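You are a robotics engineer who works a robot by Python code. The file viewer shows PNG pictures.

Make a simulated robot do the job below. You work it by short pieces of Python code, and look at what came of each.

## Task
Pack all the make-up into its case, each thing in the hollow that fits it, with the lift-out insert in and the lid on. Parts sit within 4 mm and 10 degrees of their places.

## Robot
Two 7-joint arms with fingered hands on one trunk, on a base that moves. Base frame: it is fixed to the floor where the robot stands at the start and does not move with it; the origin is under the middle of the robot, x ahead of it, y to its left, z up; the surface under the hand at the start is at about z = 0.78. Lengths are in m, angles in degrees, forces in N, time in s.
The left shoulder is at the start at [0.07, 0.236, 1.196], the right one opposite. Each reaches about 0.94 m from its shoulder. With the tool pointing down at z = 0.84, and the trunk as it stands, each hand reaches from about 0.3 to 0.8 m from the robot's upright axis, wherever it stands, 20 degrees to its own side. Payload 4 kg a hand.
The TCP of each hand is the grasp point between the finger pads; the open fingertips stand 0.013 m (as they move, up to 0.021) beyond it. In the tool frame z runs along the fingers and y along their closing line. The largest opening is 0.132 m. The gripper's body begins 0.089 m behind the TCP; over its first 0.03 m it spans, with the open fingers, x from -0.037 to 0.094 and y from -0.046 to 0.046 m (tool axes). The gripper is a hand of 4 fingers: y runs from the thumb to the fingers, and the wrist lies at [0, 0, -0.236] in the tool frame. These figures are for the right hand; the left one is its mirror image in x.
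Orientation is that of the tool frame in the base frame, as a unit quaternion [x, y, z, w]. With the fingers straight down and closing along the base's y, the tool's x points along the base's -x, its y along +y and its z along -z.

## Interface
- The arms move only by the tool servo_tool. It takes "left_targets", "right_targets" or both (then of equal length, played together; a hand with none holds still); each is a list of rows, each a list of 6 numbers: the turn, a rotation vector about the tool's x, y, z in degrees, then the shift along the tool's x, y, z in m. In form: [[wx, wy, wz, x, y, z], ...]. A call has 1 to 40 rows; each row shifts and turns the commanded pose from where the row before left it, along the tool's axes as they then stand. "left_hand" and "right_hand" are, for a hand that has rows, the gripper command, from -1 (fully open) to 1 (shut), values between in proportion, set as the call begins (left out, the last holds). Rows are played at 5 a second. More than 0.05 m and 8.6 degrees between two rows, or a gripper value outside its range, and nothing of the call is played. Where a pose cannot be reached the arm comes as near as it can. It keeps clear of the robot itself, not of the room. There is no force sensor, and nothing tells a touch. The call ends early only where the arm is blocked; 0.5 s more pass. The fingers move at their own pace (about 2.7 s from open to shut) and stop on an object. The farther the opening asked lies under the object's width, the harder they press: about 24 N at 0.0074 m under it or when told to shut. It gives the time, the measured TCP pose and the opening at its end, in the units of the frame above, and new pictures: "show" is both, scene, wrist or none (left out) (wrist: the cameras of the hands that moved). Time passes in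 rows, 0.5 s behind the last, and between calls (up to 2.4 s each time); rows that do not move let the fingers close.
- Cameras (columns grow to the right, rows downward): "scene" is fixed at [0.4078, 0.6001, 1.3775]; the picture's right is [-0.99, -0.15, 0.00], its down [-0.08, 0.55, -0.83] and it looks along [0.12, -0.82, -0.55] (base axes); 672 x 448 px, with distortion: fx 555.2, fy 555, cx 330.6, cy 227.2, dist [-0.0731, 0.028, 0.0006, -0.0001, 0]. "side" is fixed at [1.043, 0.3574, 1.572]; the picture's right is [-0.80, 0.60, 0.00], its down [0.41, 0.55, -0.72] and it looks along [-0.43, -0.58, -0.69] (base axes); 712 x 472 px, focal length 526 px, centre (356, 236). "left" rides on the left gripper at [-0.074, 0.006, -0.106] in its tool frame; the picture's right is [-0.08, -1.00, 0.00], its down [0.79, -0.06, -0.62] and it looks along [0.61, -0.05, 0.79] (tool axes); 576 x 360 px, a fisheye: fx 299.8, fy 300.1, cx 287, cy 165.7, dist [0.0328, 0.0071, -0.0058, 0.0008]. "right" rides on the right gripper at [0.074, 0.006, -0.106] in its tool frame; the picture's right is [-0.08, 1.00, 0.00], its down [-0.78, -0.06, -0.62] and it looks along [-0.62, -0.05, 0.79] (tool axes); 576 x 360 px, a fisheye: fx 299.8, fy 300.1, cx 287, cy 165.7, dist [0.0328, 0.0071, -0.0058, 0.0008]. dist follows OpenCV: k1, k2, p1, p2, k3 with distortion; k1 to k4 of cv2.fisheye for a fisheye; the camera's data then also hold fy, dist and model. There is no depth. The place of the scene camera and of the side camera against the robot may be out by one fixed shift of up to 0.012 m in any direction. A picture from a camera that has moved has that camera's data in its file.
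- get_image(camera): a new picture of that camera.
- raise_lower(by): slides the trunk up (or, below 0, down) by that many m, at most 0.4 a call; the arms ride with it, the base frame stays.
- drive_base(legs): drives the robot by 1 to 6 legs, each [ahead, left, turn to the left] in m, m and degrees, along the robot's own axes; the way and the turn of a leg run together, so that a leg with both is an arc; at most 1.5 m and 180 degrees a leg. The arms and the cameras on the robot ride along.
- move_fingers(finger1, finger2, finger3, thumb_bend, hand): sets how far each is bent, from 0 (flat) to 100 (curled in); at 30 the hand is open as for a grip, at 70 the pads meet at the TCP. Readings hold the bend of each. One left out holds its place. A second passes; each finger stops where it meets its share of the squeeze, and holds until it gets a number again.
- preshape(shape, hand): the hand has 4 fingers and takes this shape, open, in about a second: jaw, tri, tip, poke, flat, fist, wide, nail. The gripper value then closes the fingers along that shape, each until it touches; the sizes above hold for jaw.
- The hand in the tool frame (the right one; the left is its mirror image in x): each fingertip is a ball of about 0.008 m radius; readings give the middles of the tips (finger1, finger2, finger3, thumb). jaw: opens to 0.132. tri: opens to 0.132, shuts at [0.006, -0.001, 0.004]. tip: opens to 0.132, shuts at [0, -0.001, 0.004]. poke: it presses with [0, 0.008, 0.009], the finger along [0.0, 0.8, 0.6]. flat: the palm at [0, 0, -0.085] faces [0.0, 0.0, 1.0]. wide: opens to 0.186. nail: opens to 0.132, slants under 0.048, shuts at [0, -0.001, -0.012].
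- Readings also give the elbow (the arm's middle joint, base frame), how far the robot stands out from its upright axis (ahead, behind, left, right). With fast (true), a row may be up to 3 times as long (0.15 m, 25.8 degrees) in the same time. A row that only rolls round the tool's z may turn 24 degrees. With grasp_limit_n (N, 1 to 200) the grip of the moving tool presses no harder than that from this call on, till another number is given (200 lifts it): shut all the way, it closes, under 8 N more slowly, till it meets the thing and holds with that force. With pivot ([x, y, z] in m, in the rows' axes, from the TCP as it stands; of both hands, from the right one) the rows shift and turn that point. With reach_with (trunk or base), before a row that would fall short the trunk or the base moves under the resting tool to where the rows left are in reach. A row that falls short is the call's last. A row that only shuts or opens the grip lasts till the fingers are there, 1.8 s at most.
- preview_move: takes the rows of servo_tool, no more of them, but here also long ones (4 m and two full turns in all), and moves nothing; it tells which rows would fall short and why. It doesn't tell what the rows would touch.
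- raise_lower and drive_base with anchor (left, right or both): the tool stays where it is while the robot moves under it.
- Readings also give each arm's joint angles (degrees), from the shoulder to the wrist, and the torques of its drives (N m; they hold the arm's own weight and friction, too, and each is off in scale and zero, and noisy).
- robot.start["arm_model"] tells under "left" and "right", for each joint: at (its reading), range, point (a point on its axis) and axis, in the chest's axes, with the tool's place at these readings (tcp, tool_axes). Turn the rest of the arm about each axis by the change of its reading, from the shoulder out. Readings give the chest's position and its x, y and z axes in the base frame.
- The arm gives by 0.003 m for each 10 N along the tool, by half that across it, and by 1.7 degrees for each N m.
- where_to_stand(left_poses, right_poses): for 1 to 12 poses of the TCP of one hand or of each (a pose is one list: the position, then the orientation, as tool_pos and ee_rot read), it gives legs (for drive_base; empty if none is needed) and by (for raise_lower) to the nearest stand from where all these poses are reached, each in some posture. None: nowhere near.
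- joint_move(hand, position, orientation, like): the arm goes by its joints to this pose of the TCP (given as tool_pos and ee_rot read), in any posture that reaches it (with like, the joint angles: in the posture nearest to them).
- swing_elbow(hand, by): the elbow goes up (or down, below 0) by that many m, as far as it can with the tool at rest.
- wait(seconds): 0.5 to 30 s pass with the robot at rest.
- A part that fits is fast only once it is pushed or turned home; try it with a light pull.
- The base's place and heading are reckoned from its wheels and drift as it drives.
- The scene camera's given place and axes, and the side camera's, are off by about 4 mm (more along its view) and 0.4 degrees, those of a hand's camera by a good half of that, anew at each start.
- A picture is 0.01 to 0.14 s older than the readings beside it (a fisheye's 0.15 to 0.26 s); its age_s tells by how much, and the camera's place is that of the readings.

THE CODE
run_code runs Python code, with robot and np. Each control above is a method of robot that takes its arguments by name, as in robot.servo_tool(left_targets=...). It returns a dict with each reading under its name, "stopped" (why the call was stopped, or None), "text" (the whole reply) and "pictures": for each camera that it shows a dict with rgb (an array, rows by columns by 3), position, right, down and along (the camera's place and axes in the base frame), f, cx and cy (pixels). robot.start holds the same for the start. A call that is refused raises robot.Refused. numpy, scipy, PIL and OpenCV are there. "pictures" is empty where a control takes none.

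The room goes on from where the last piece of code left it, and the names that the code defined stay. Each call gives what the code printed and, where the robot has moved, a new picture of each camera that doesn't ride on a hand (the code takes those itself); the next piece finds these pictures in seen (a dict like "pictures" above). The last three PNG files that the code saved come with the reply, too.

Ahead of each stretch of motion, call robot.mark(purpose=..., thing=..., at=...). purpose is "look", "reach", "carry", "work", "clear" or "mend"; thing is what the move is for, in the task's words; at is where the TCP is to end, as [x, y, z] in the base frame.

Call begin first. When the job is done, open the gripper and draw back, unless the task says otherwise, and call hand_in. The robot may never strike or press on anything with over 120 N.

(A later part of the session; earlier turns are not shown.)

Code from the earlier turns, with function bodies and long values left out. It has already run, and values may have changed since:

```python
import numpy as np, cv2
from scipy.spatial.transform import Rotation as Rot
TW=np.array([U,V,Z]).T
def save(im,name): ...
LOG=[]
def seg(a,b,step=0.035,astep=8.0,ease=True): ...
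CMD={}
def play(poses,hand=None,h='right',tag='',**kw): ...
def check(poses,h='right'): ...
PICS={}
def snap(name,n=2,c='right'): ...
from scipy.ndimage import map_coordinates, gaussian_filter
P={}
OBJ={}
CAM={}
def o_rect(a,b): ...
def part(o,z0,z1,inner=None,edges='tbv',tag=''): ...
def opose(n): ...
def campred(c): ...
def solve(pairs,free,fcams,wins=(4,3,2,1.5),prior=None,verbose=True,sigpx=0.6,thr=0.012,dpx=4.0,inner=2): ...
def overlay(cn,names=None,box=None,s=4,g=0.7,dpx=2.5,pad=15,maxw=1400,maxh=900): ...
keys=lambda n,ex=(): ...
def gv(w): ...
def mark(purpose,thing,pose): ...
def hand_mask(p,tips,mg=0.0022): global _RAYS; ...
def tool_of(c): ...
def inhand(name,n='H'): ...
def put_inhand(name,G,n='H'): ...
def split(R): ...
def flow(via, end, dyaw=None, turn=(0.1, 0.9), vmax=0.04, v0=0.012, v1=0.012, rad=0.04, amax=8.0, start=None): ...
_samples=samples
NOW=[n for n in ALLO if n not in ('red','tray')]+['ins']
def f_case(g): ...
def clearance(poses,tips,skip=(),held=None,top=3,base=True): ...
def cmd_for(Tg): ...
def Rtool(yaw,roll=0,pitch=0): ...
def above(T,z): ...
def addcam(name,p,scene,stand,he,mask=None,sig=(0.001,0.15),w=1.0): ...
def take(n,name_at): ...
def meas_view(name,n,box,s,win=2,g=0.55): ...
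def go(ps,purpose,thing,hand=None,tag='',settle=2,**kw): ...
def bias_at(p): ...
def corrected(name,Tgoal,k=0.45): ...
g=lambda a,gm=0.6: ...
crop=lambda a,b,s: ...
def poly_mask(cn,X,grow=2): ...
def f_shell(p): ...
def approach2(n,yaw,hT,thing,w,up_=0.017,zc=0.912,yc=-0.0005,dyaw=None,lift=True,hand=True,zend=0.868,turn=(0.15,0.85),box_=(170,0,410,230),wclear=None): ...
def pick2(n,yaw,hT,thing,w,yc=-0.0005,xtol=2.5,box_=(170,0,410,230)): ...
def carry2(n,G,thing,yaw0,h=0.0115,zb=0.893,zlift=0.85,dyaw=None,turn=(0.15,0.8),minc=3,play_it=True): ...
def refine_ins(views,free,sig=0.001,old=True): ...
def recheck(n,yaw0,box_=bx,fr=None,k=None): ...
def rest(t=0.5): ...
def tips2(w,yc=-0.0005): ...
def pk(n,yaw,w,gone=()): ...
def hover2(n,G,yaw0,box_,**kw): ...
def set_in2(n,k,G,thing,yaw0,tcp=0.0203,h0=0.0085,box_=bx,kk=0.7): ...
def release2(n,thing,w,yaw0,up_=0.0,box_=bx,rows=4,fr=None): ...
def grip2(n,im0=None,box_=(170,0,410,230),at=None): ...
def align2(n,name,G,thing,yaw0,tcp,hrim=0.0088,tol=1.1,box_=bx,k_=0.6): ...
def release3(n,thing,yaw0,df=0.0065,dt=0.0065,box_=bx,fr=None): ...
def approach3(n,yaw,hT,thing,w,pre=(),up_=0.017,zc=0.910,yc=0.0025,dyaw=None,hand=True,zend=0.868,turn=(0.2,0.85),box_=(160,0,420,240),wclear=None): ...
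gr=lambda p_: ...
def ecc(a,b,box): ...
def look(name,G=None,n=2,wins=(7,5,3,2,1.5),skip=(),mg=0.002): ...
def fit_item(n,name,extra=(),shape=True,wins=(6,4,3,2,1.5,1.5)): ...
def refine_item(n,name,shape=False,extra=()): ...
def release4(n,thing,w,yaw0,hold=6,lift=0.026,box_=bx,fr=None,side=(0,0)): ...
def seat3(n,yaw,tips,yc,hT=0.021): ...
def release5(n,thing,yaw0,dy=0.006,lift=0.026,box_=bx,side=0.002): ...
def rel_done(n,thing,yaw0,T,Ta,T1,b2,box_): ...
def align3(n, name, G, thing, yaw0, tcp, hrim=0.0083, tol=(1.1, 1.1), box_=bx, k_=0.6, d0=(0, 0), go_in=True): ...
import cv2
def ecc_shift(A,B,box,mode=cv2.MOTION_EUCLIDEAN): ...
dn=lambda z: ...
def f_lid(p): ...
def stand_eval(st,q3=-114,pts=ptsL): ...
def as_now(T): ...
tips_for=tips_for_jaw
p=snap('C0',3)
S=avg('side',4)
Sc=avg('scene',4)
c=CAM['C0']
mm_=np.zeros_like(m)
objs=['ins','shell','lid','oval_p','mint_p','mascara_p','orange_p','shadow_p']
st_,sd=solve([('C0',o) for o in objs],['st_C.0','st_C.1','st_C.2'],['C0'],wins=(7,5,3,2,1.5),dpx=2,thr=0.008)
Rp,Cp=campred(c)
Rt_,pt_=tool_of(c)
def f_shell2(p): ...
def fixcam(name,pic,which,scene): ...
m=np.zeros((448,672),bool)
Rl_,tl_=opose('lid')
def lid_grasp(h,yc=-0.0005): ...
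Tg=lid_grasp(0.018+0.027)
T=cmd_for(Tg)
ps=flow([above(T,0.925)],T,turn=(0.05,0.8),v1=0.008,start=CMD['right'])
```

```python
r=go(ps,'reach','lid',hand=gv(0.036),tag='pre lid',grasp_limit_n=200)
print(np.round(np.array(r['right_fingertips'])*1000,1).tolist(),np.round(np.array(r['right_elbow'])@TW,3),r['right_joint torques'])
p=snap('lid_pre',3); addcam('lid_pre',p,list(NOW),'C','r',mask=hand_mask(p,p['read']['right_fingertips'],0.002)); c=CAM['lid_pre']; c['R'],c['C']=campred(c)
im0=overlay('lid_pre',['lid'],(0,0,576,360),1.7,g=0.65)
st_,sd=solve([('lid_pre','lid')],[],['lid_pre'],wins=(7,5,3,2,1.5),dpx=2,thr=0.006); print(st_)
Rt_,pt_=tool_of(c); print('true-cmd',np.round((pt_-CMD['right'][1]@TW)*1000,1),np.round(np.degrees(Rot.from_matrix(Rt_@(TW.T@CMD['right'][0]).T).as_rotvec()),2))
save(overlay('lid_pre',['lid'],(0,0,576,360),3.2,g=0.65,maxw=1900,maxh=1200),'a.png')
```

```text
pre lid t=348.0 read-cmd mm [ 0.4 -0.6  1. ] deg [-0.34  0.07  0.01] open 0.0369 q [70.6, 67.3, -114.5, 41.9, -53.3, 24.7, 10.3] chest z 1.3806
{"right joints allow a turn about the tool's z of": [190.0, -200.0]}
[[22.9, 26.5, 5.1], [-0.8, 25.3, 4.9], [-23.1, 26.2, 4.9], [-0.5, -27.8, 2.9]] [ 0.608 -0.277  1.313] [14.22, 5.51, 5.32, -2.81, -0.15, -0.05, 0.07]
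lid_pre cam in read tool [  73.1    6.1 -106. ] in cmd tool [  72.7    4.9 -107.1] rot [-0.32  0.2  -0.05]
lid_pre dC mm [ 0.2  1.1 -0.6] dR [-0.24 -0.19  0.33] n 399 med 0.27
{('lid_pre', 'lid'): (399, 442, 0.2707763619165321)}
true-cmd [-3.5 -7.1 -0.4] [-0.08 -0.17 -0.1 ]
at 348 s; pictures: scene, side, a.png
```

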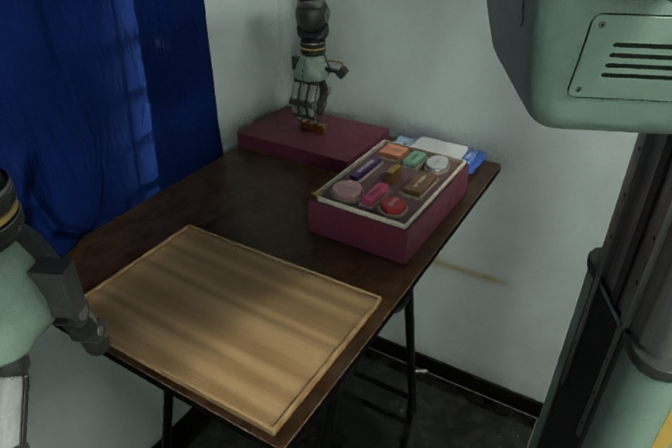

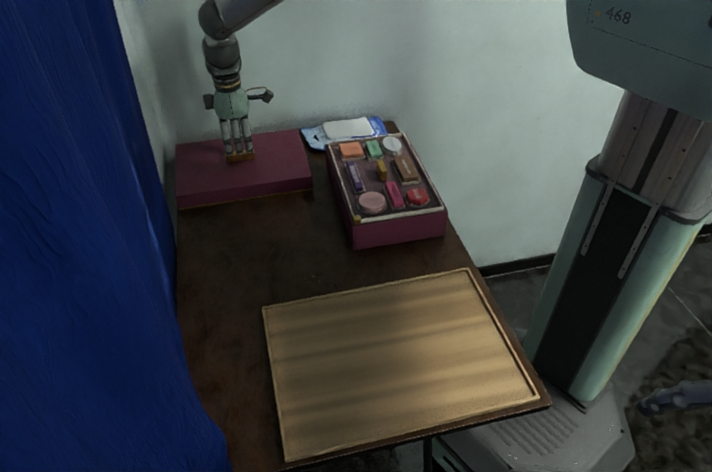

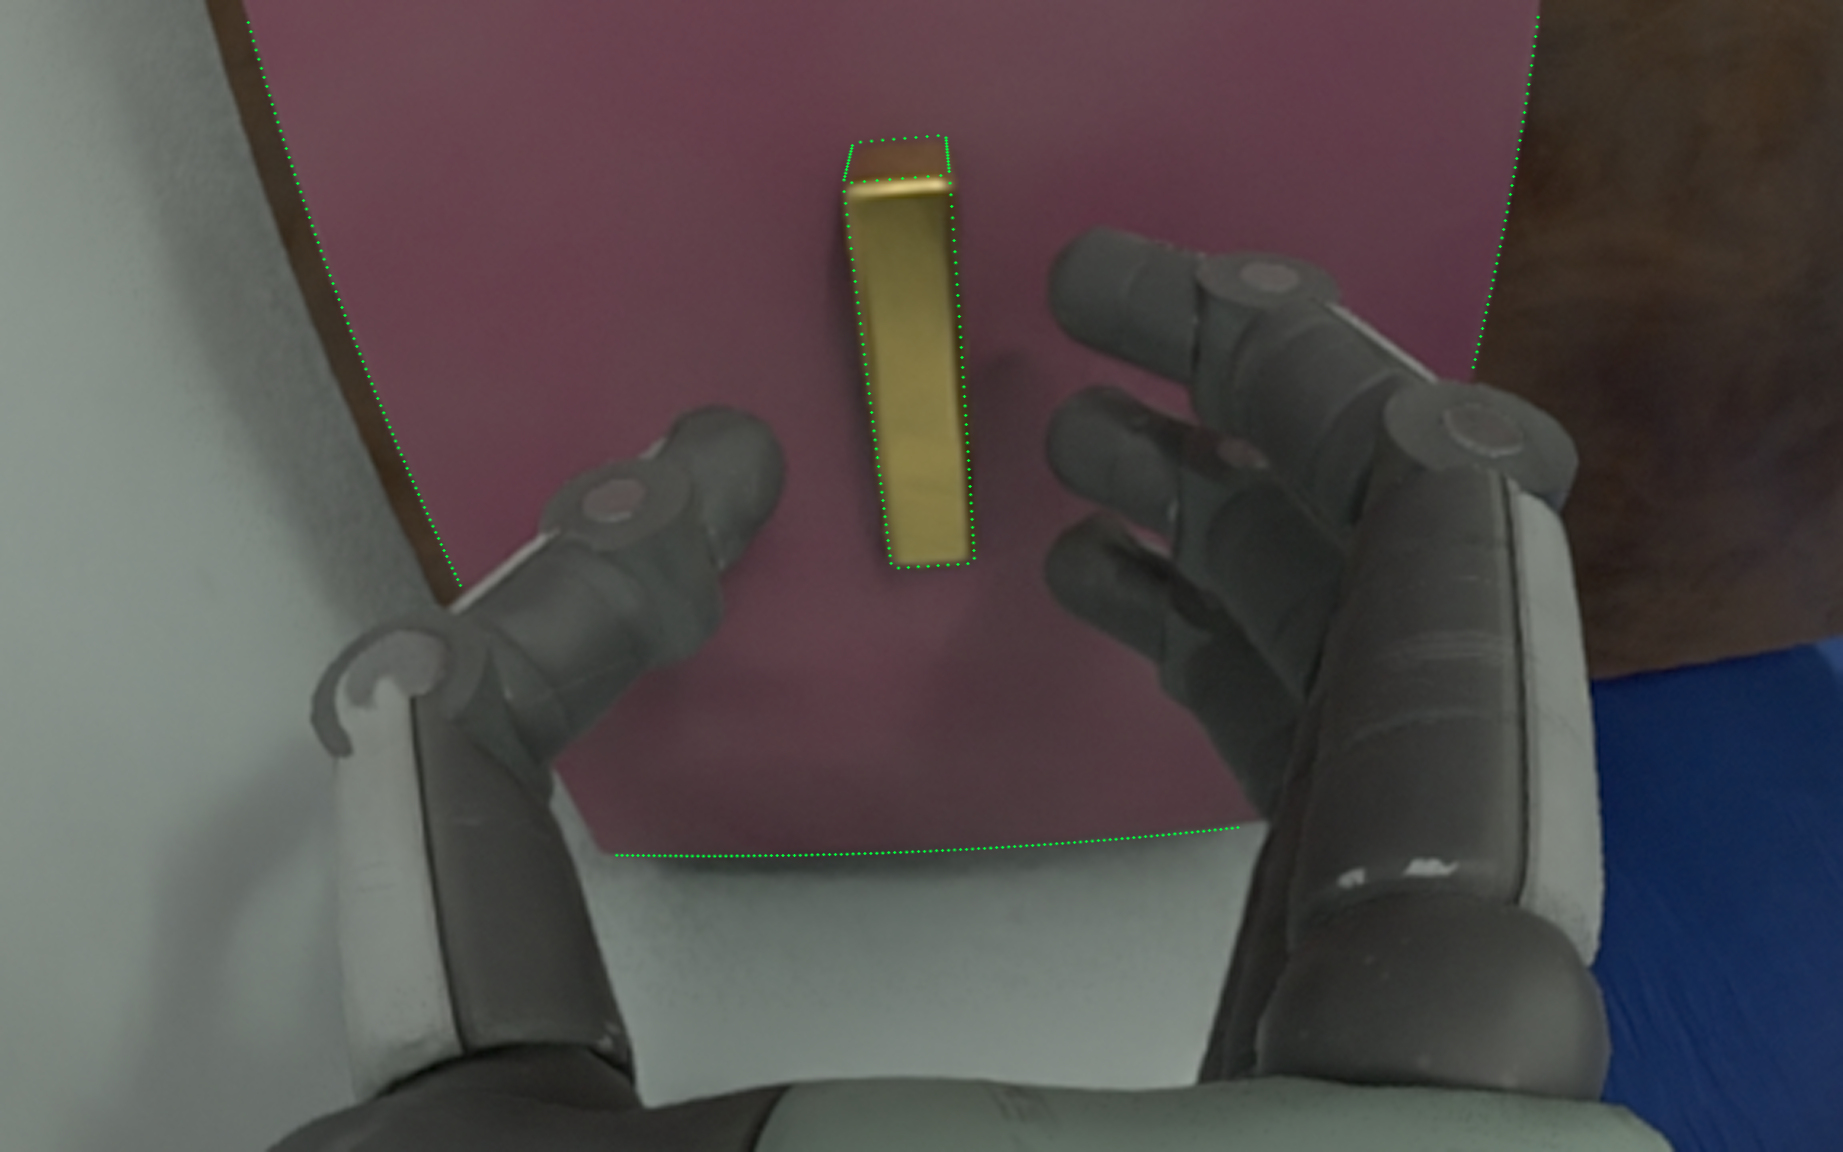

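```python
LV2=['side_C','scene_C','C0','lid_pre','mint_rel','oval_hov','orange_rel','B0','ins_pre']
fr=['lid.'+k for k in ('x','y','yaw','a','b','h','hl','hw','hh')]
pairs=[(k,'lid') for k in LV2]+[('C0',o) for o in objs if o!='lid']+[(k,o) for k in ('side_C','scene_C') for o in ('shell','tray')]
st_,sd=solve(pairs,fr+['st_C.0','st_C.1','st_C.2'],['C0','lid_pre','side_C','scene_C'],wins=(3,2,1.5),dpx=2,thr=0.006)
print({k:(round(float(P[k])*(1 if 'yaw' in k else 1000),1),round(float(sd[k])*(1 if 'yaw' in k else 1000),2)) for k in fr},[round(P['st_C.%d'%i],4) for i in range(3)]); print({k:v for k,v in st_.items()})
for k in ('C0','lid_pre'):
    Rt_,pt_=tool_of(CAM[k]); print(k,'true-cmd',np.round((pt_-PICS[k]['cmd'][1]@TW)*1000,1),np.round(np.degrees(Rot.from_matrix(Rt_@(TW.T@PICS[k]['cmd'][0]).T).as_rotvec()),2))
Rl_,tl_=opose('lid'); print('handle in tool',np.round((tl_+[0,0,P['lid.h']]-pt_)@Rt_*1000,1),np.round(split(TW@Rt_)[0],2))
```

```text
C0 dC mm [-0.1 -1.1  0.7] dR [ 0.08  0.12 -0.11] n 2265 med 0.53
lid_pre dC mm [ 0.1  0.6 -0.3] dR [-0.61 -0.04  0.05] n 469 med 0.26
side_C dC mm [-3.1 -3.8  4.1] dR [ 0.07 -0.17  0.28] n 1371 med 0.28
scene_C dC mm [1.8 0.3 3.2] dR [-0.23  0.23  0.02] n 1254 med 0.34
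{'lid.x': (848.9, 0.16), 'lid.y': (-370.8, 0.13), 'lid.yaw': (90.1, 0.03), 'lid.a': (214.8, 0.25), 'lid.b': (315.3, 0.31), 'lid.h': (38.4, 0.07), 'lid.hl': (67.8, 0.24), 'lid.hw': (13.4, 0.08), 'lid.hh': (21.3, 0.19)} [np.float64(-0.0013), np.float64(-0.0046), np.float64(-0.3201)]
{('side_C', 'lid'): (392, 401, 0.21747629573520527), ('scene_C', 'lid'): (361, 382, 0.42573000414779744), ('C0', 'lid'): (495, 563, 0.35209346658463386), ('lid_pre', 'lid'): (469, 488, 0.2585487439198795), ('mint_rel', 'lid'): (232, 238, 0.47433493749532807), ('oval_hov', 'lid'): (99, 100, 0.31229464249514155), ('orange_rel', 'lid'): (166, 258, 0.3398074649978028), ('B0', 'lid'): (332, 377, 0.38958387881211015), ('ins_pre', 'lid'): (242, 268, 0.7296609108778801), ('C0', 'ins'): (1234, 1328, 0.4489272767973419), ('C0', 'shell'): (143, 199, 0.32743169726138704), ('side_C', 'shell'): (225, 285, 0.382085622816971), ('scene_C', 'shell'): (242, 296, 0.2536216595010341), ('C0', 'oval_p'): (62, 64, 0.5429976195106818), ('C0', 'mint_p'): (102, 103, 0.81541233898815), ('C0', 'mascara_p'): (112, 112, 0.49993165737744194), ('C0', 'orange_p'): (37, 37, 0.6277088089885096), ('C0', 'shadow_p'): (80, 83, 0.6253702974877278), ('side_C', 'tray'): (754, 780, 0.2472495839314081), ('scene_C', 'tray'): (651, 719, 0.349497522380386)}
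C0 true-cmd [-2.3 -5.9  0.3] [-0.1   0.27 -0.34]
lid_pre true-cmd [-3.5 -6.9 -0.2] [-0.44 -0.02 -0.25]
handle in tool [-1.3  0.  45.1] -0.05
at 348 s; pictures: none, as the robot has not moved
```

```python
T=corrected('lid_pre',lid_grasp(0.018,yc=-0.0005),0.7); ps=seg(CMD['right'],T,0.009)
print(len(ps),clearance(ps,tips_for(0.036),top=3))
r=go(ps,'reach','lid',tag='at lid'); print(r['right_joint torques'])
def look_lid(k,G=None,n=3):
    p=snap(k,n); addcam(k,p,list(NOW)+(['H'] if G is not None else []),'C','r',mask=hand_mask(p,p['read']['right_fingertips'],0.002)); c=CAM[k]; c['R'],c['C']=campred(c); return c
c=look_lid('lid_at'); st_,sd=solve([('lid_at','lid')],[],['lid_at'],wins=(5,3,2,1.5),dpx=2,thr=0.006); print(st_)
Rt_,pt_=tool_of(c); print('true-cmd',np.round((pt_-CMD['right'][1]@TW)*1000,1),np.round(np.degrees(Rot.from_matrix(Rt_@(TW.T@CMD['right'][0]).T).as_rotvec()),2))
Rl_,tl_=opose('lid'); print('handle foot in tool',np.round((tl_+[0,0,P['lid.h']]-pt_)@Rt_*1000,1),np.round(split(TW@Rt_)[0],2),np.round(np.degrees(split(TW@Rt_)[1]),2))
save(overlay('lid_at',['lid'],(0,0,576,360),3.2,g=0.65,maxw=1900,maxh=1200),'a.png')
```

```text
5 [('lid:handle:f4', 2.7, 4), ('ins:edge:f1', 180.6, 1)]
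at lid t=349.5 read-cmd mm [ 0.6 -1.7  0. ] deg [-0.01  0.17  0.09] open 0.0369 q [67.4, 63.5, -118.4, 37.3, -47.8, 29.4, 13.6] chest z 1.3774
{"right joints allow a turn about the tool's z of": [180.0, -200.0]}
[13.95, 6.11, 4.85, -3.27, -0.07, -0.11, 0.06]
lid_at cam in read tool [  73.5    4.5 -106. ] in cmd tool [  72.6    2.8 -106.3] rot [-0.03  0.16 -0.06]
lid_at dC mm [ 0.9 -1.  -0.9] dR [ 0.35 -0.13  0.02] n 430 med 0.33
{('lid_at', 'lid'): (430, 480, 0.32909220385950305)}
true-cmd [-2.4 -8.3 -1.2] [ 0.22 -0.15 -0.26]
handle foot in tool [ 1.   0.8 17. ] 0.03 [-0.53 -0.13 -0.  ]
at 350 s; pictures: scene, side, a.png
```

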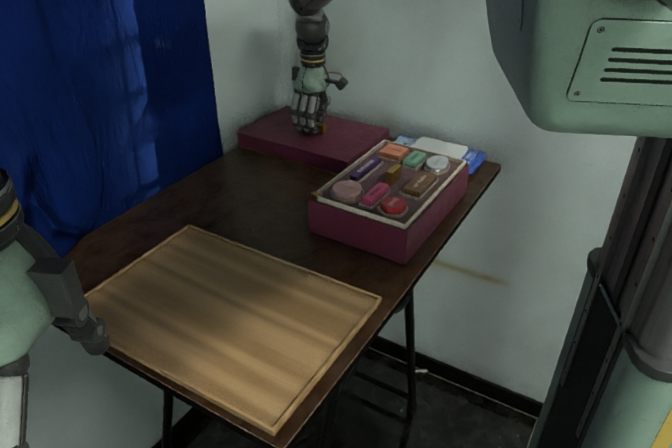

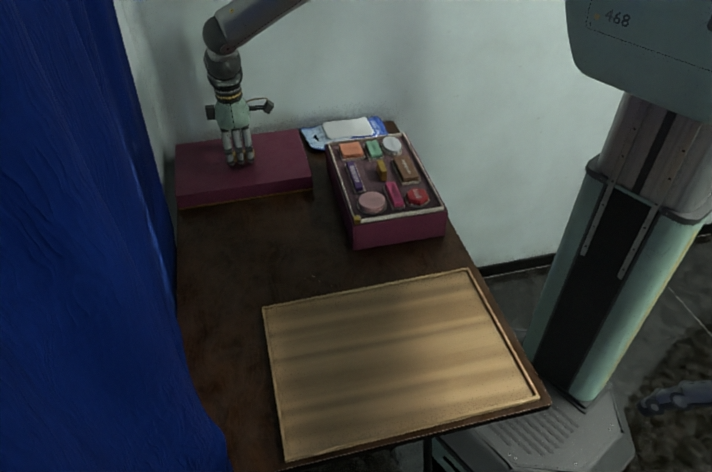

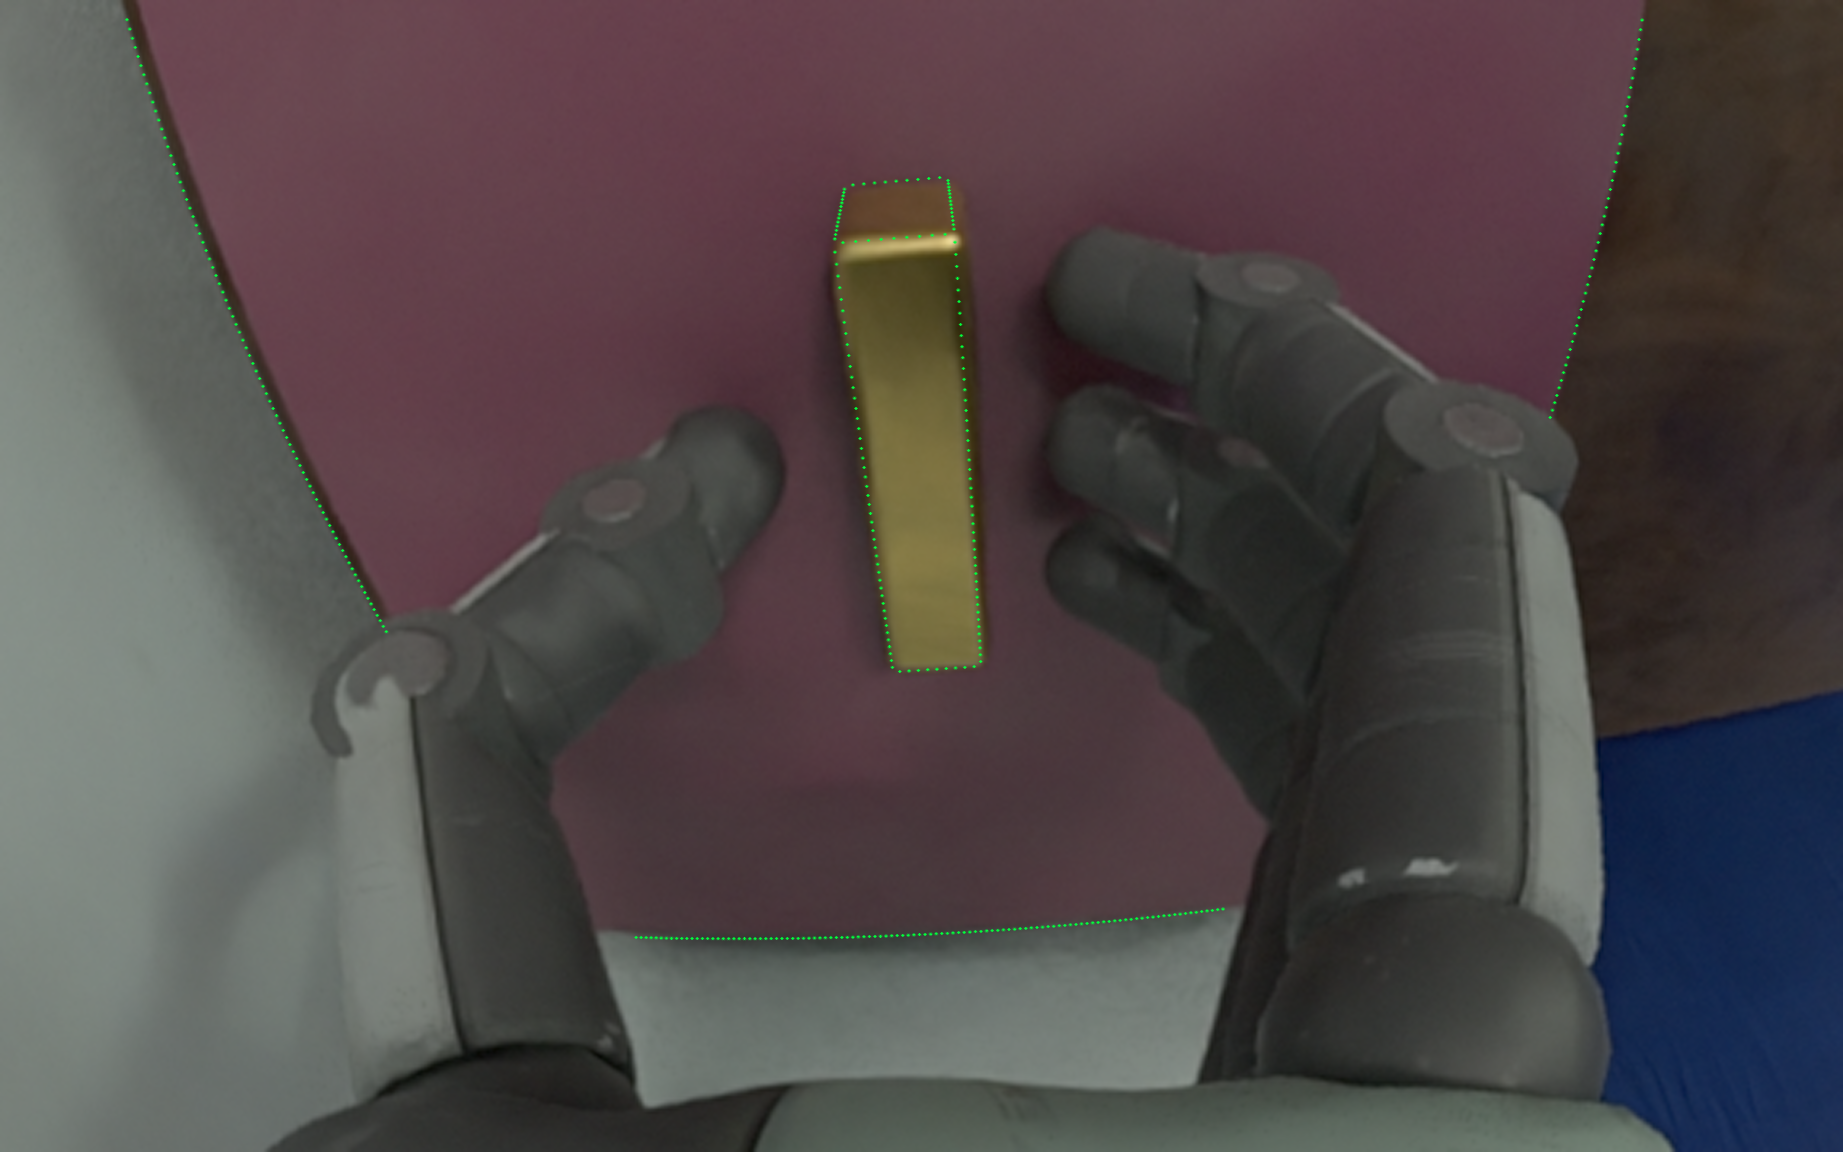

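```python
T=CMD['right']; mark('reach','lid',T); r=play([T],hand=1.0,tag='grip lid')
print(np.round(np.array(r['right_fingertips'])*1000,1).tolist(),r['right_joint torques'])
c=look_lid('lid_grip'); PICS['lid_grip']['contact']=True
save(g(crop(PICS['lid_grip']['rgb'],(0,0,576,360),3.2),0.65),'a.png')
```

```text
grip lid t=351.2 read-cmd mm [ 2.4 -2.1 -0.6] deg [-0.1   0.3  -0.02] open 0.0144 q [67.3, 63.5, -118.3, 37.3, -47.8, 29.4, 13.6] chest z 1.3774
{"right joints allow a turn about the tool's z of": [180.0, -200.0]}
[[23.7, 14.8, 3.9], [0.3, 13.5, 5.1], [-23.0, 14.1, 4.1], [0.0, -14.0, 3.6]] [14.35, 6.88, 4.49, -3.98, -0.01, -0.13, 0.07]
lid_grip cam in read tool [  76.1    6.8 -105.9] in cmd tool [  73.2    4.5 -105.8] rot [-0.01  0.13 -0.03]
at 351 s; pictures: scene, side, a.png
```

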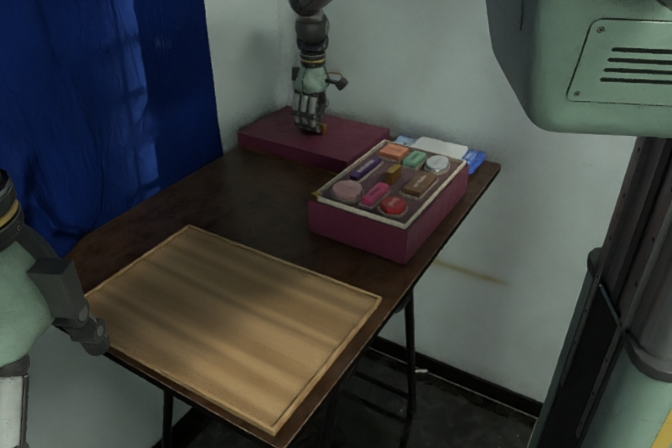

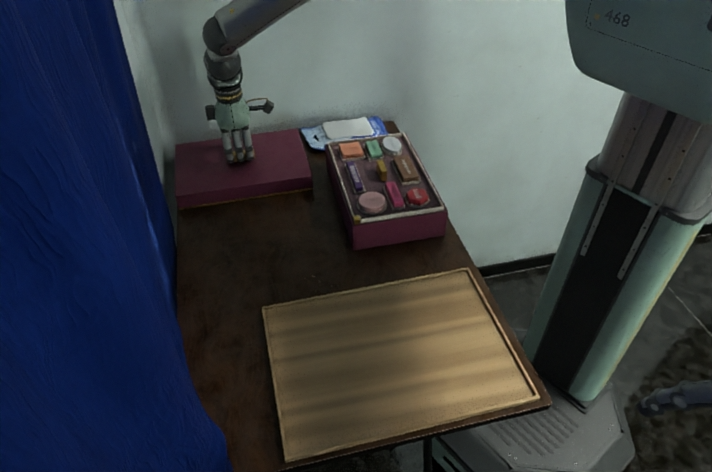

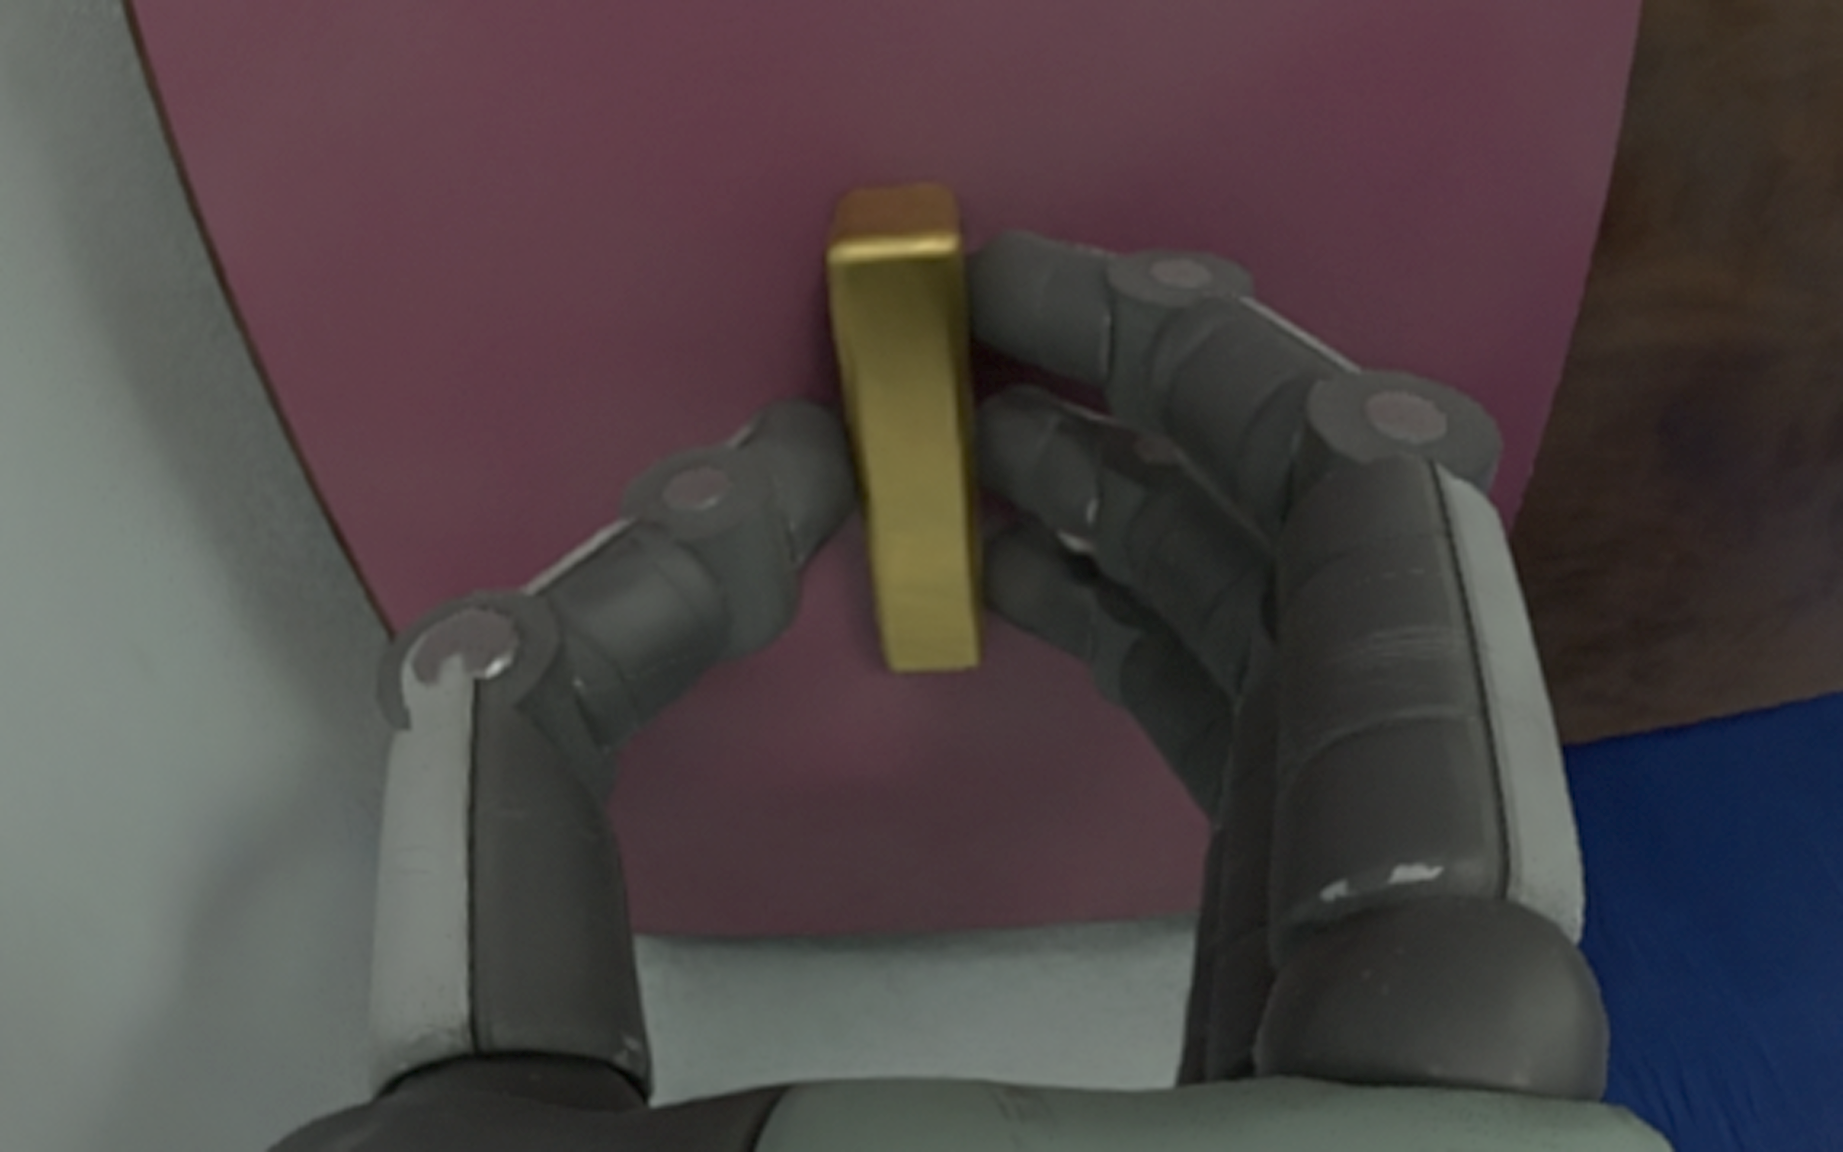

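```python
def f_lid(p):
    a,b=p('a'),p('b'); e=p('e')
    return [part(o_rect(a,b),p('ht'),p('h'),edges='tbv',tag='body'),part(o_rect(a+2*e,b+2*e),0,p('ht'),edges='tb',tag='trim'),
            part(o_rect(p('hw'),p('hl')),p('h'),p('h')+p('hh'),edges='tbv',tag='handle')]
P['lid.hw']=0.0153
def handle_mask(k,ob='lid'):
    # hide the handle's shiny long and near-top edges, keep its near foot and its far top edge
    R,t=opose(ob); hl,hw,h,hh=[P['lid.'+q] for q in ('hl','hw','h','hh')]; c=CAM[k]; s=np.sign((c['C']-t)@R[:,1])
    X=np.array([(sx*(hw/2+0.003),y,z) for sx in (1,-1) for y,z in ((s*(hl/2),h+hh*0.35),(s*(hl/2),h+hh),(-s*(hl/2-0.006),h+hh))])@R.T+t
    return poly_mask(k,X,0)
for k in ('lid_pre','lid_at'):
    CAM[k]['mask']=hand_mask(PICS[k],PICS[k]['read']['right_fingertips'],0.002)|handle_mask(k)
LV2=['side_C','scene_C','C0','lid_pre','lid_at','mint_rel','oval_hov','orange_rel','B0','ins_pre']
fr=['lid.'+k for k in ('x','y','yaw','a','b','h','hl','hh')]
pairs=[(k,'lid') for k in LV2]+[('C0',o) for o in objs if o!='lid']+[(k,o) for k in ('side_C','scene_C') for o in ('shell','tray')]
st_,sd=solve(pairs,fr+['st_C.0','st_C.1','st_C.2'],['C0','lid_pre','lid_at','side_C','scene_C'],wins=(3,2,1.5),dpx=2,thr=0.006)
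print({k:(round(float(P[k])*(1 if 'yaw' in k else 1000),1),round(float(sd[k])*(1 if 'yaw' in k else 1000),2)) for k in fr},[round(P['st_C.%d'%i],4) for i in range(3)]); print({k:v for k,v in st_.items() if k[1]=='lid'})
Rl_,tl_=opose('lid')
for k in ('C0','lid_pre','lid_at'):
    Rt_,pt_=tool_of(CAM[k]); print(k,'true-cmd',np.round((pt_-PICS[k]['cmd'][1]@TW)*1000,1),np.round(np.degrees(Rot.from_matrix(Rt_@(TW.T@PICS[k]['cmd'][0]).T).as_rotvec()),2),'foot in tool',np.round((tl_+[0,0,P['lid.h']]-pt_)@Rt_*1000,1))
save(meas_view('lid_at','lid',(20,0,540,320),3.6),'a.png')
```

```text
C0 dC mm [ 0.2 -0.4  0.5] dR [ 0.09  0.16 -0.16] n 2260 med 0.54
lid_pre dC mm [-0.6 -0.6 -0.5] dR [-0.11 -0.07  0.06] n 301 med 0.16
lid_at dC mm [ 0.4  0.8 -1.2] dR [ 0.07 -0.17  0.1 ] n 319 med 0.15
side_C dC mm [-4.1 -7.3  5.7] dR [ 0.23 -0.25  0.26] n 1385 med 0.28
scene_C dC mm [1.8 0.2 3.3] dR [-0.22  0.23  0.02] n 1254 med 0.35
{'lid.x': (848.5, 0.16), 'lid.y': (-370.5, 0.12), 'lid.yaw': (90.1, 0.03), 'lid.a': (214.5, 0.23), 'lid.b': (314.6, 0.31), 'lid.h': (38.4, 0.07), 'lid.hl': (67.2, 0.26), 'lid.hh': (21.1, 0.17)} [np.float64(-0.0018), np.float64(-0.0054), np.float64(-0.243)]
{('side_C', 'lid'): (395, 401, 0.22374125662748864), ('scene_C', 'lid'): (361, 382, 0.4240614409743587), ('C0', 'lid'): (492, 563, 0.30588035224828625), ('lid_pre', 'lid'): (301, 314, 0.16403213104551095), ('lid_at', 'lid'): (319, 343, 0.1504010620440777), ('mint_rel', 'lid'): (235, 240, 0.3930304574692562), ('oval_hov', 'lid'): (99, 100, 0.3451792267146746), ('orange_rel', 'lid'): (167, 259, 0.295820261256934), ('B0', 'lid'): (330, 375, 0.38374890475513135), ('ins_pre', 'lid'): (240, 267, 0.6199881615237026)}
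C0 true-cmd [-2.2 -5.9  0.2] [-0.1   0.31 -0.32] foot in tool [-197.   100.9  134.8]
lid_pre true-cmd [-4.1 -7.8 -0.4] [ 0.06 -0.05 -0.17] foot in tool [-1.5  0.7 44.9]
lid_at true-cmd [-2.8 -7.4 -1.4] [-0.06 -0.18 -0.11] foot in tool [ 1.   0.2 16.8]
at 351 s; pictures: a.png
```

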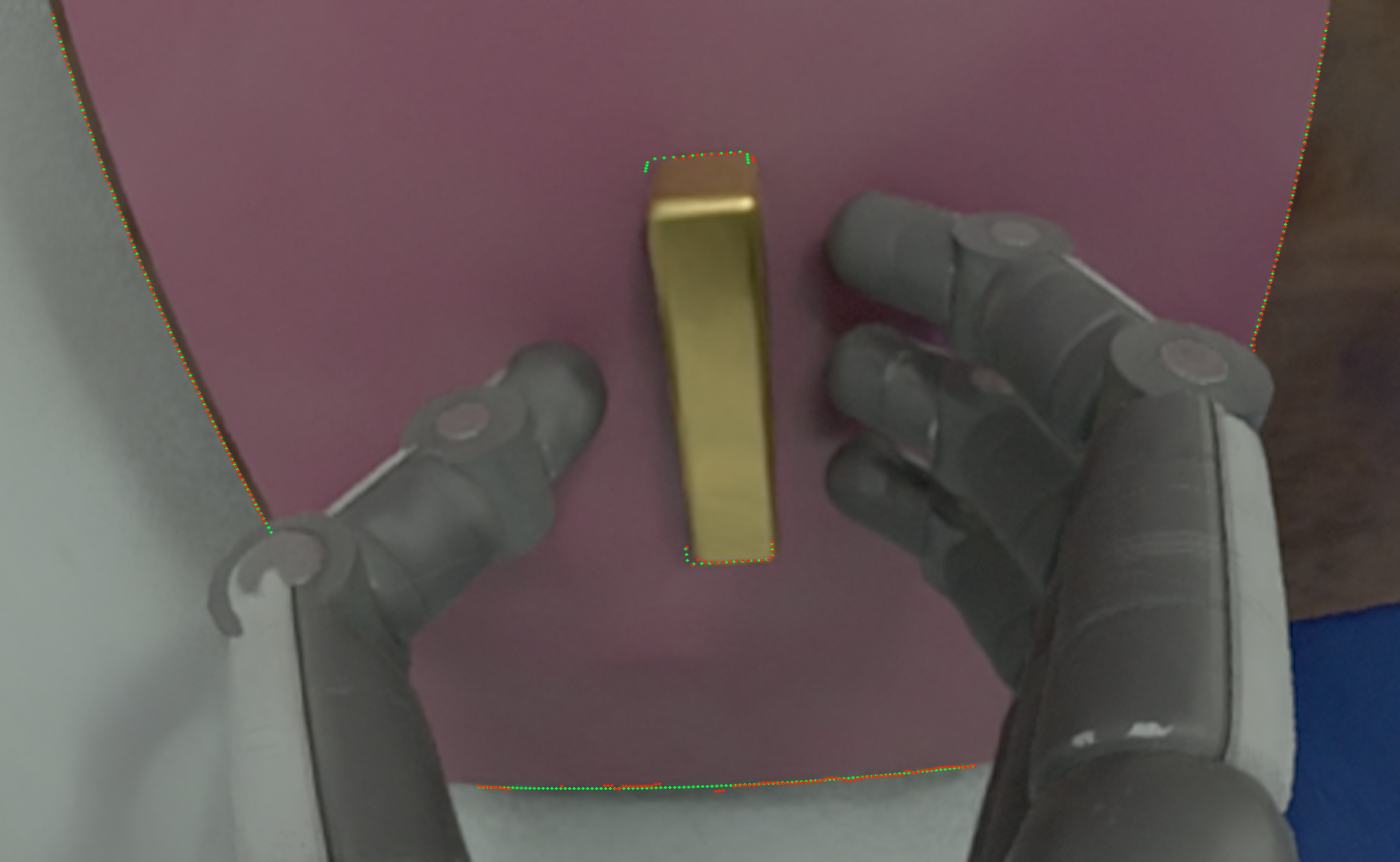

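```python
c=CAM['lid_at']; print(c['img'].shape,c['img'].dtype,c['img'].min(),c['img'].max(),c['rgbf'].max())
def pinkify(k):
    c=CAM[k]
    if 'img0' not in c: c['img0']=c['img']
    a=np.array(c['rgbf'],float); a=a/(255. if a.max()>2 else 1.)
    f=a[...,0]+a[...,2]-2*a[...,1]; f=gaussian_filter(f,0.6)*1.2+0.3
    c['img']=np.repeat(f[...,None],3,2).astype(c['img0'].dtype)*(255 if c['img0'].max()>2 else 1)
for k in ('lid_pre','lid_at','lid_grip'): pinkify(k)
save(np.clip(np.kron(CAM['lid_at']['img'][...,0],np.ones((3,3)))[...,None].repeat(3,2)*(1 if CAM['lid_at']['img'].max()>2 else 255)*1.3,0,255).astype(np.uint8),'b.png')
CAM['lid_at']['R'],CAM['lid_at']['C']=campred(CAM['lid_at'])
st_,sd=solve(pairs,fr+['st_C.0','st_C.1','st_C.2'],['C0','lid_pre','lid_at','side_C','scene_C'],wins=(4,3,2,1.5),dpx=2,thr=0.006)
print({k:(round(float(P[k])*(1 if 'yaw' in k else 1000),1),round(float(sd[k])*(1 if 'yaw' in k else 1000),2)) for k in fr},[round(P['st_C.%d'%i],4) for i in range(3)]); print({k:v for k,v in st_.items() if k[1]=='lid'})
Rl_,tl_=opose('lid')
for k in ('C0','lid_pre','lid_at'):
    Rt_,pt_=tool_of(CAM[k]); print(k,'true-cmd',np.round((pt_-PICS[k]['cmd'][1]@TW)*1000,1),np.round(np.degrees(Rot.from_matrix(Rt_@(TW.T@PICS[k]['cmd'][0]).T).as_rotvec()),2),'foot in tool',np.round((tl_+[0,0,P['lid.h']]-pt_)@Rt_*1000,1))
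save(meas_view('lid_at','lid',(20,0,540,320),3.6),'a.png')
```

```text
(360, 576, 3) float32 0.0054407185 0.82597315 222.33333
C0 dC mm [ 0.5 -0.   0.6] dR [ 0.11  0.17 -0.12] n 2260 med 0.54
lid_pre dC mm [-0.3 -0.5 -0.7] dR [ 0.05 -0.19  0.11] n 315 med 0.14
lid_at dC mm [0.  0.5 0.4] dR [-0.02 -0.07  0.05] n 333 med 0.11
side_C dC mm [-4.5 -8.4  6.2] dR [ 0.27 -0.27  0.27] n 1382 med 0.26
scene_C dC mm [2.1 0.3 3.1] dR [-0.22  0.23  0.01] n 1276 med 0.37
{'lid.x': (848.6, 0.16), 'lid.y': (-370.4, 0.12), 'lid.yaw': (90.1, 0.03), 'lid.a': (214.2, 0.23), 'lid.b': (314.8, 0.3), 'lid.h': (38.4, 0.07), 'lid.hl': (68.1, 0.24), 'lid.hh': (21.1, 0.17)} [np.float64(-0.0019), np.float64(-0.0059), np.float64(-0.29)]
{('side_C', 'lid'): (395, 401, 0.22936430583779407), ('scene_C', 'lid'): (361, 380, 0.4239924440223147), ('C0', 'lid'): (492, 563, 0.3065455613356951), ('lid_pre', 'lid'): (315, 320, 0.13760033338194663), ('lid_at', 'lid'): (333, 335, 0.1134617163043532), ('mint_rel', 'lid'): (233, 238, 0.38885648697560515), ('oval_hov', 'lid'): (99, 100, 0.33484108214033403), ('orange_rel', 'lid'): (166, 259, 0.29596017124377894), ('B0', 'lid'): (330, 375, 0.3881109405359948), ('ins_pre', 'lid'): (243, 269, 0.6970314682267674)}
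C0 true-cmd [-2.2 -5.9  0.1] [-0.07  0.32 -0.33] foot in tool [-196.9  101.   134.6]
lid_pre true-cmd [-4.  -8.  -0.5] [ 0.21 -0.17 -0.16] foot in tool [-1.3  0.9 44.9]
lid_at true-cmd [-3.8 -8.6  0.1] [-0.14 -0.09 -0.21] foot in tool [-0.1  1.6 18.3]
at 351 s; pictures: b.png, a.png
```

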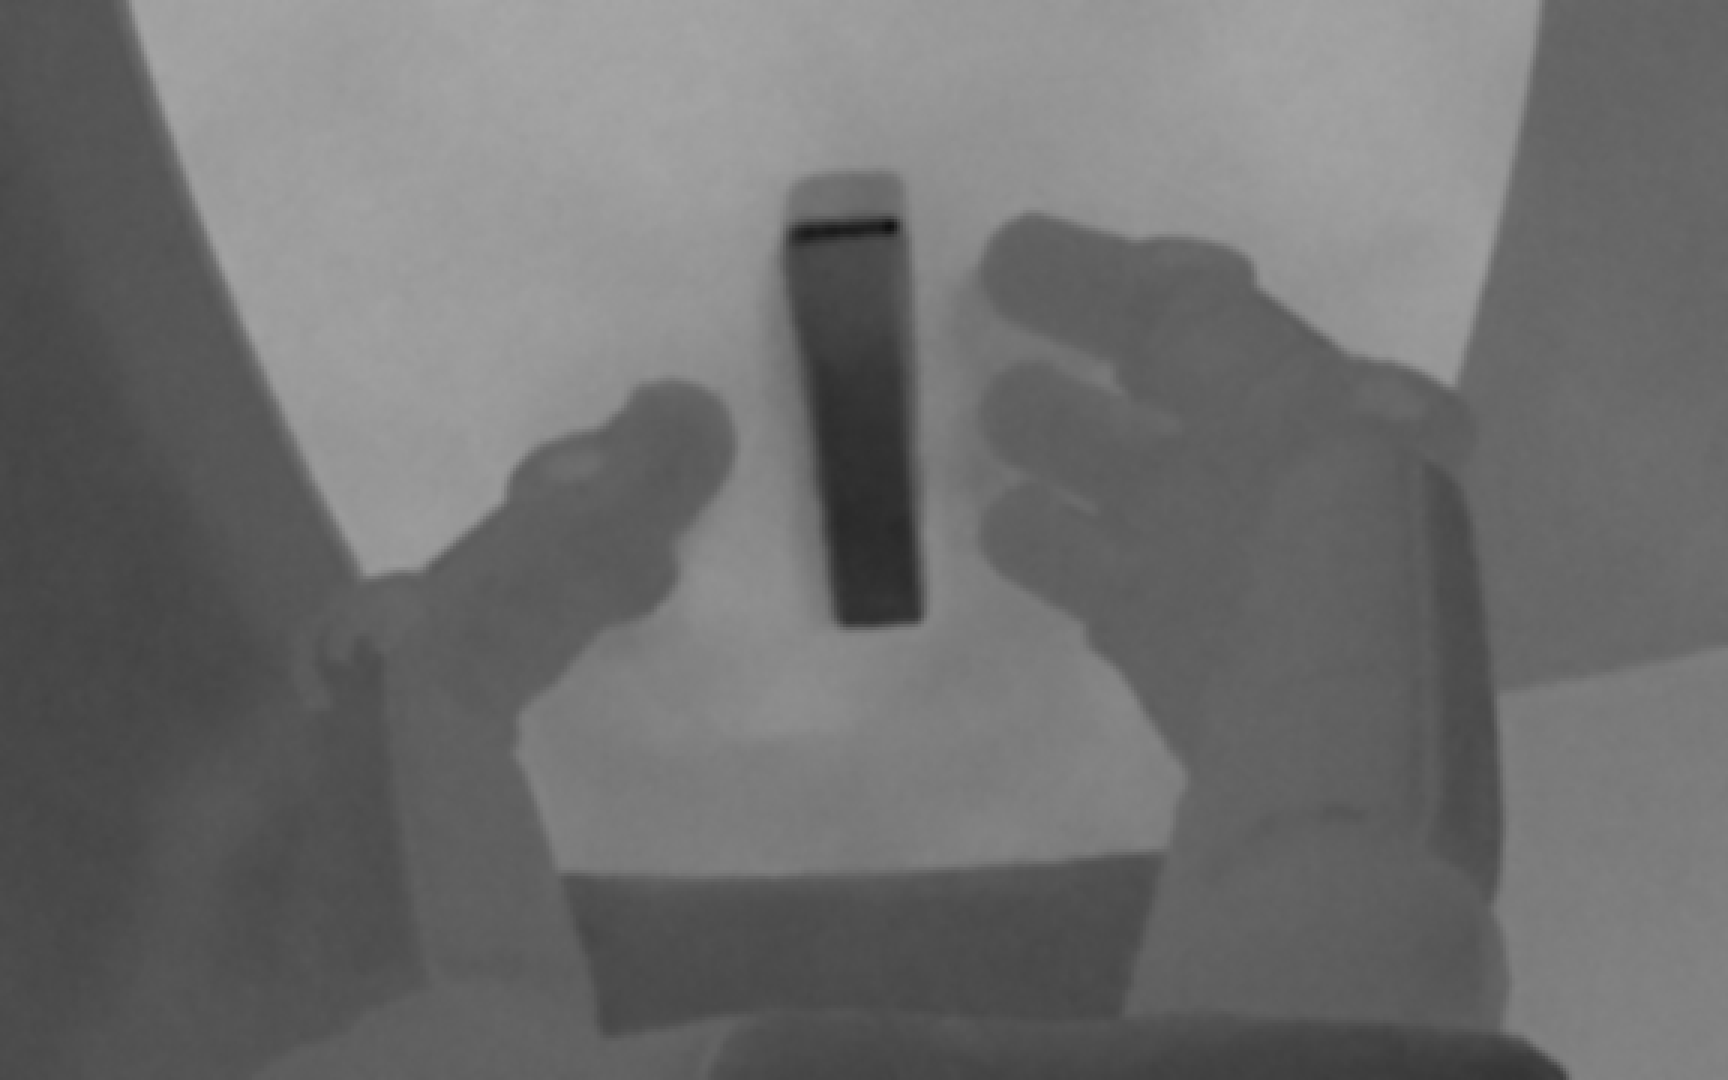

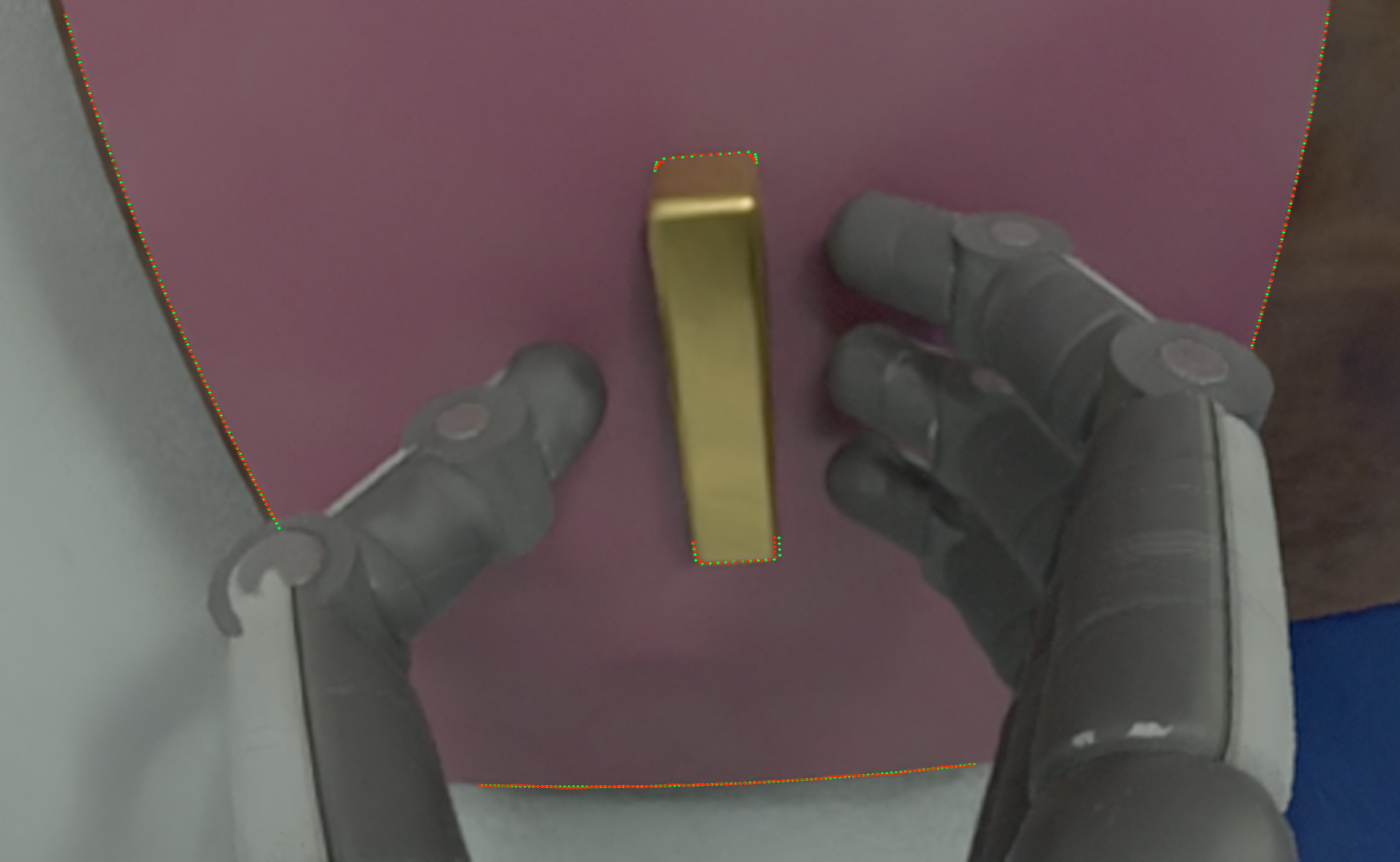

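```python
G0=take('lid','lid_at'); print(np.round(G0[1]*1000,1),np.round(np.degrees(G0[0][:2,2]),2))
def lid_in_hand(k,G,sang=3,sx=0.002,sz=0.002,wins=(5,3,2,1.5,1.5)):
    c=CAM[k]; pinkify(k); put_inhand(k,G); m0=hand_mask(PICS[k],PICS[k]['read']['right_fingertips'],0.002); sc=c['scene']; c['scene']=['H']
    c['mask']=m0|handle_mask(k,'H'); hg=0.0384+0.0115; g0=G[1]+G[0][:,2]*hg
    def extra():
        R,t=inhand(k); g_=t+R[:,2]*hg; w=np.degrees(Rot.from_matrix(R@G[0].T).as_rotvec()); return np.r_[(g_[0]-g0[0])/sx,(g_[2]-g0[2])/sz,w/sang]
    st_,sd=solve([(k,'H')],keys('H'),[],wins=wins,dpx=2,thr=0.006,extra=extra,sigpx=0.6); c['mask']=m0; c['scene']=sc; c['img']=c['img0']
    G1=inhand(k); print(k,'lid in hand: bottom',np.round(G1[1]*1000,1),'grip',np.round((G1[1]+G1[0][:,2]*hg)*1000,1),'up',np.round(np.degrees(G1[0][:2,2]),2),'yaw %.2f'%np.degrees(np.arctan2(G1[0][1,0],G1[0][0,0])),[(a,b_,round(m,2)) for a,b_,m in st_.values()],'sd',{q[2:]:round(float(v)*(1000 if q[2:] in 'xyz' else 1),2) for q,v in sd.items()})
    return G1
print(keys('H'))
CAM['lid_grip']['scene']=[o for o in NOW]+['H']
G=lid_in_hand('lid_grip',G0)
```

```text
[-0.   1.5 56.7] [-0.08  0.16]
['H.x', 'H.y', 'H.z', 'H.yaw', 'H.rx', 'H.ry']
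lid_grip lid in hand: bottom [-0.1  0.6 56.5] grip [-0.2  0.6  6.6] up [-0.13  0.05] yaw 89.97 [(335, 341, 0.14)] sd {'x': 0.09, 'y': 0.06, 'z': 0.04, 'yaw': 0.06, 'rx': 0.06, 'ry': 0.03}
at 351 s; pictures: none, as the robot has not moved
```

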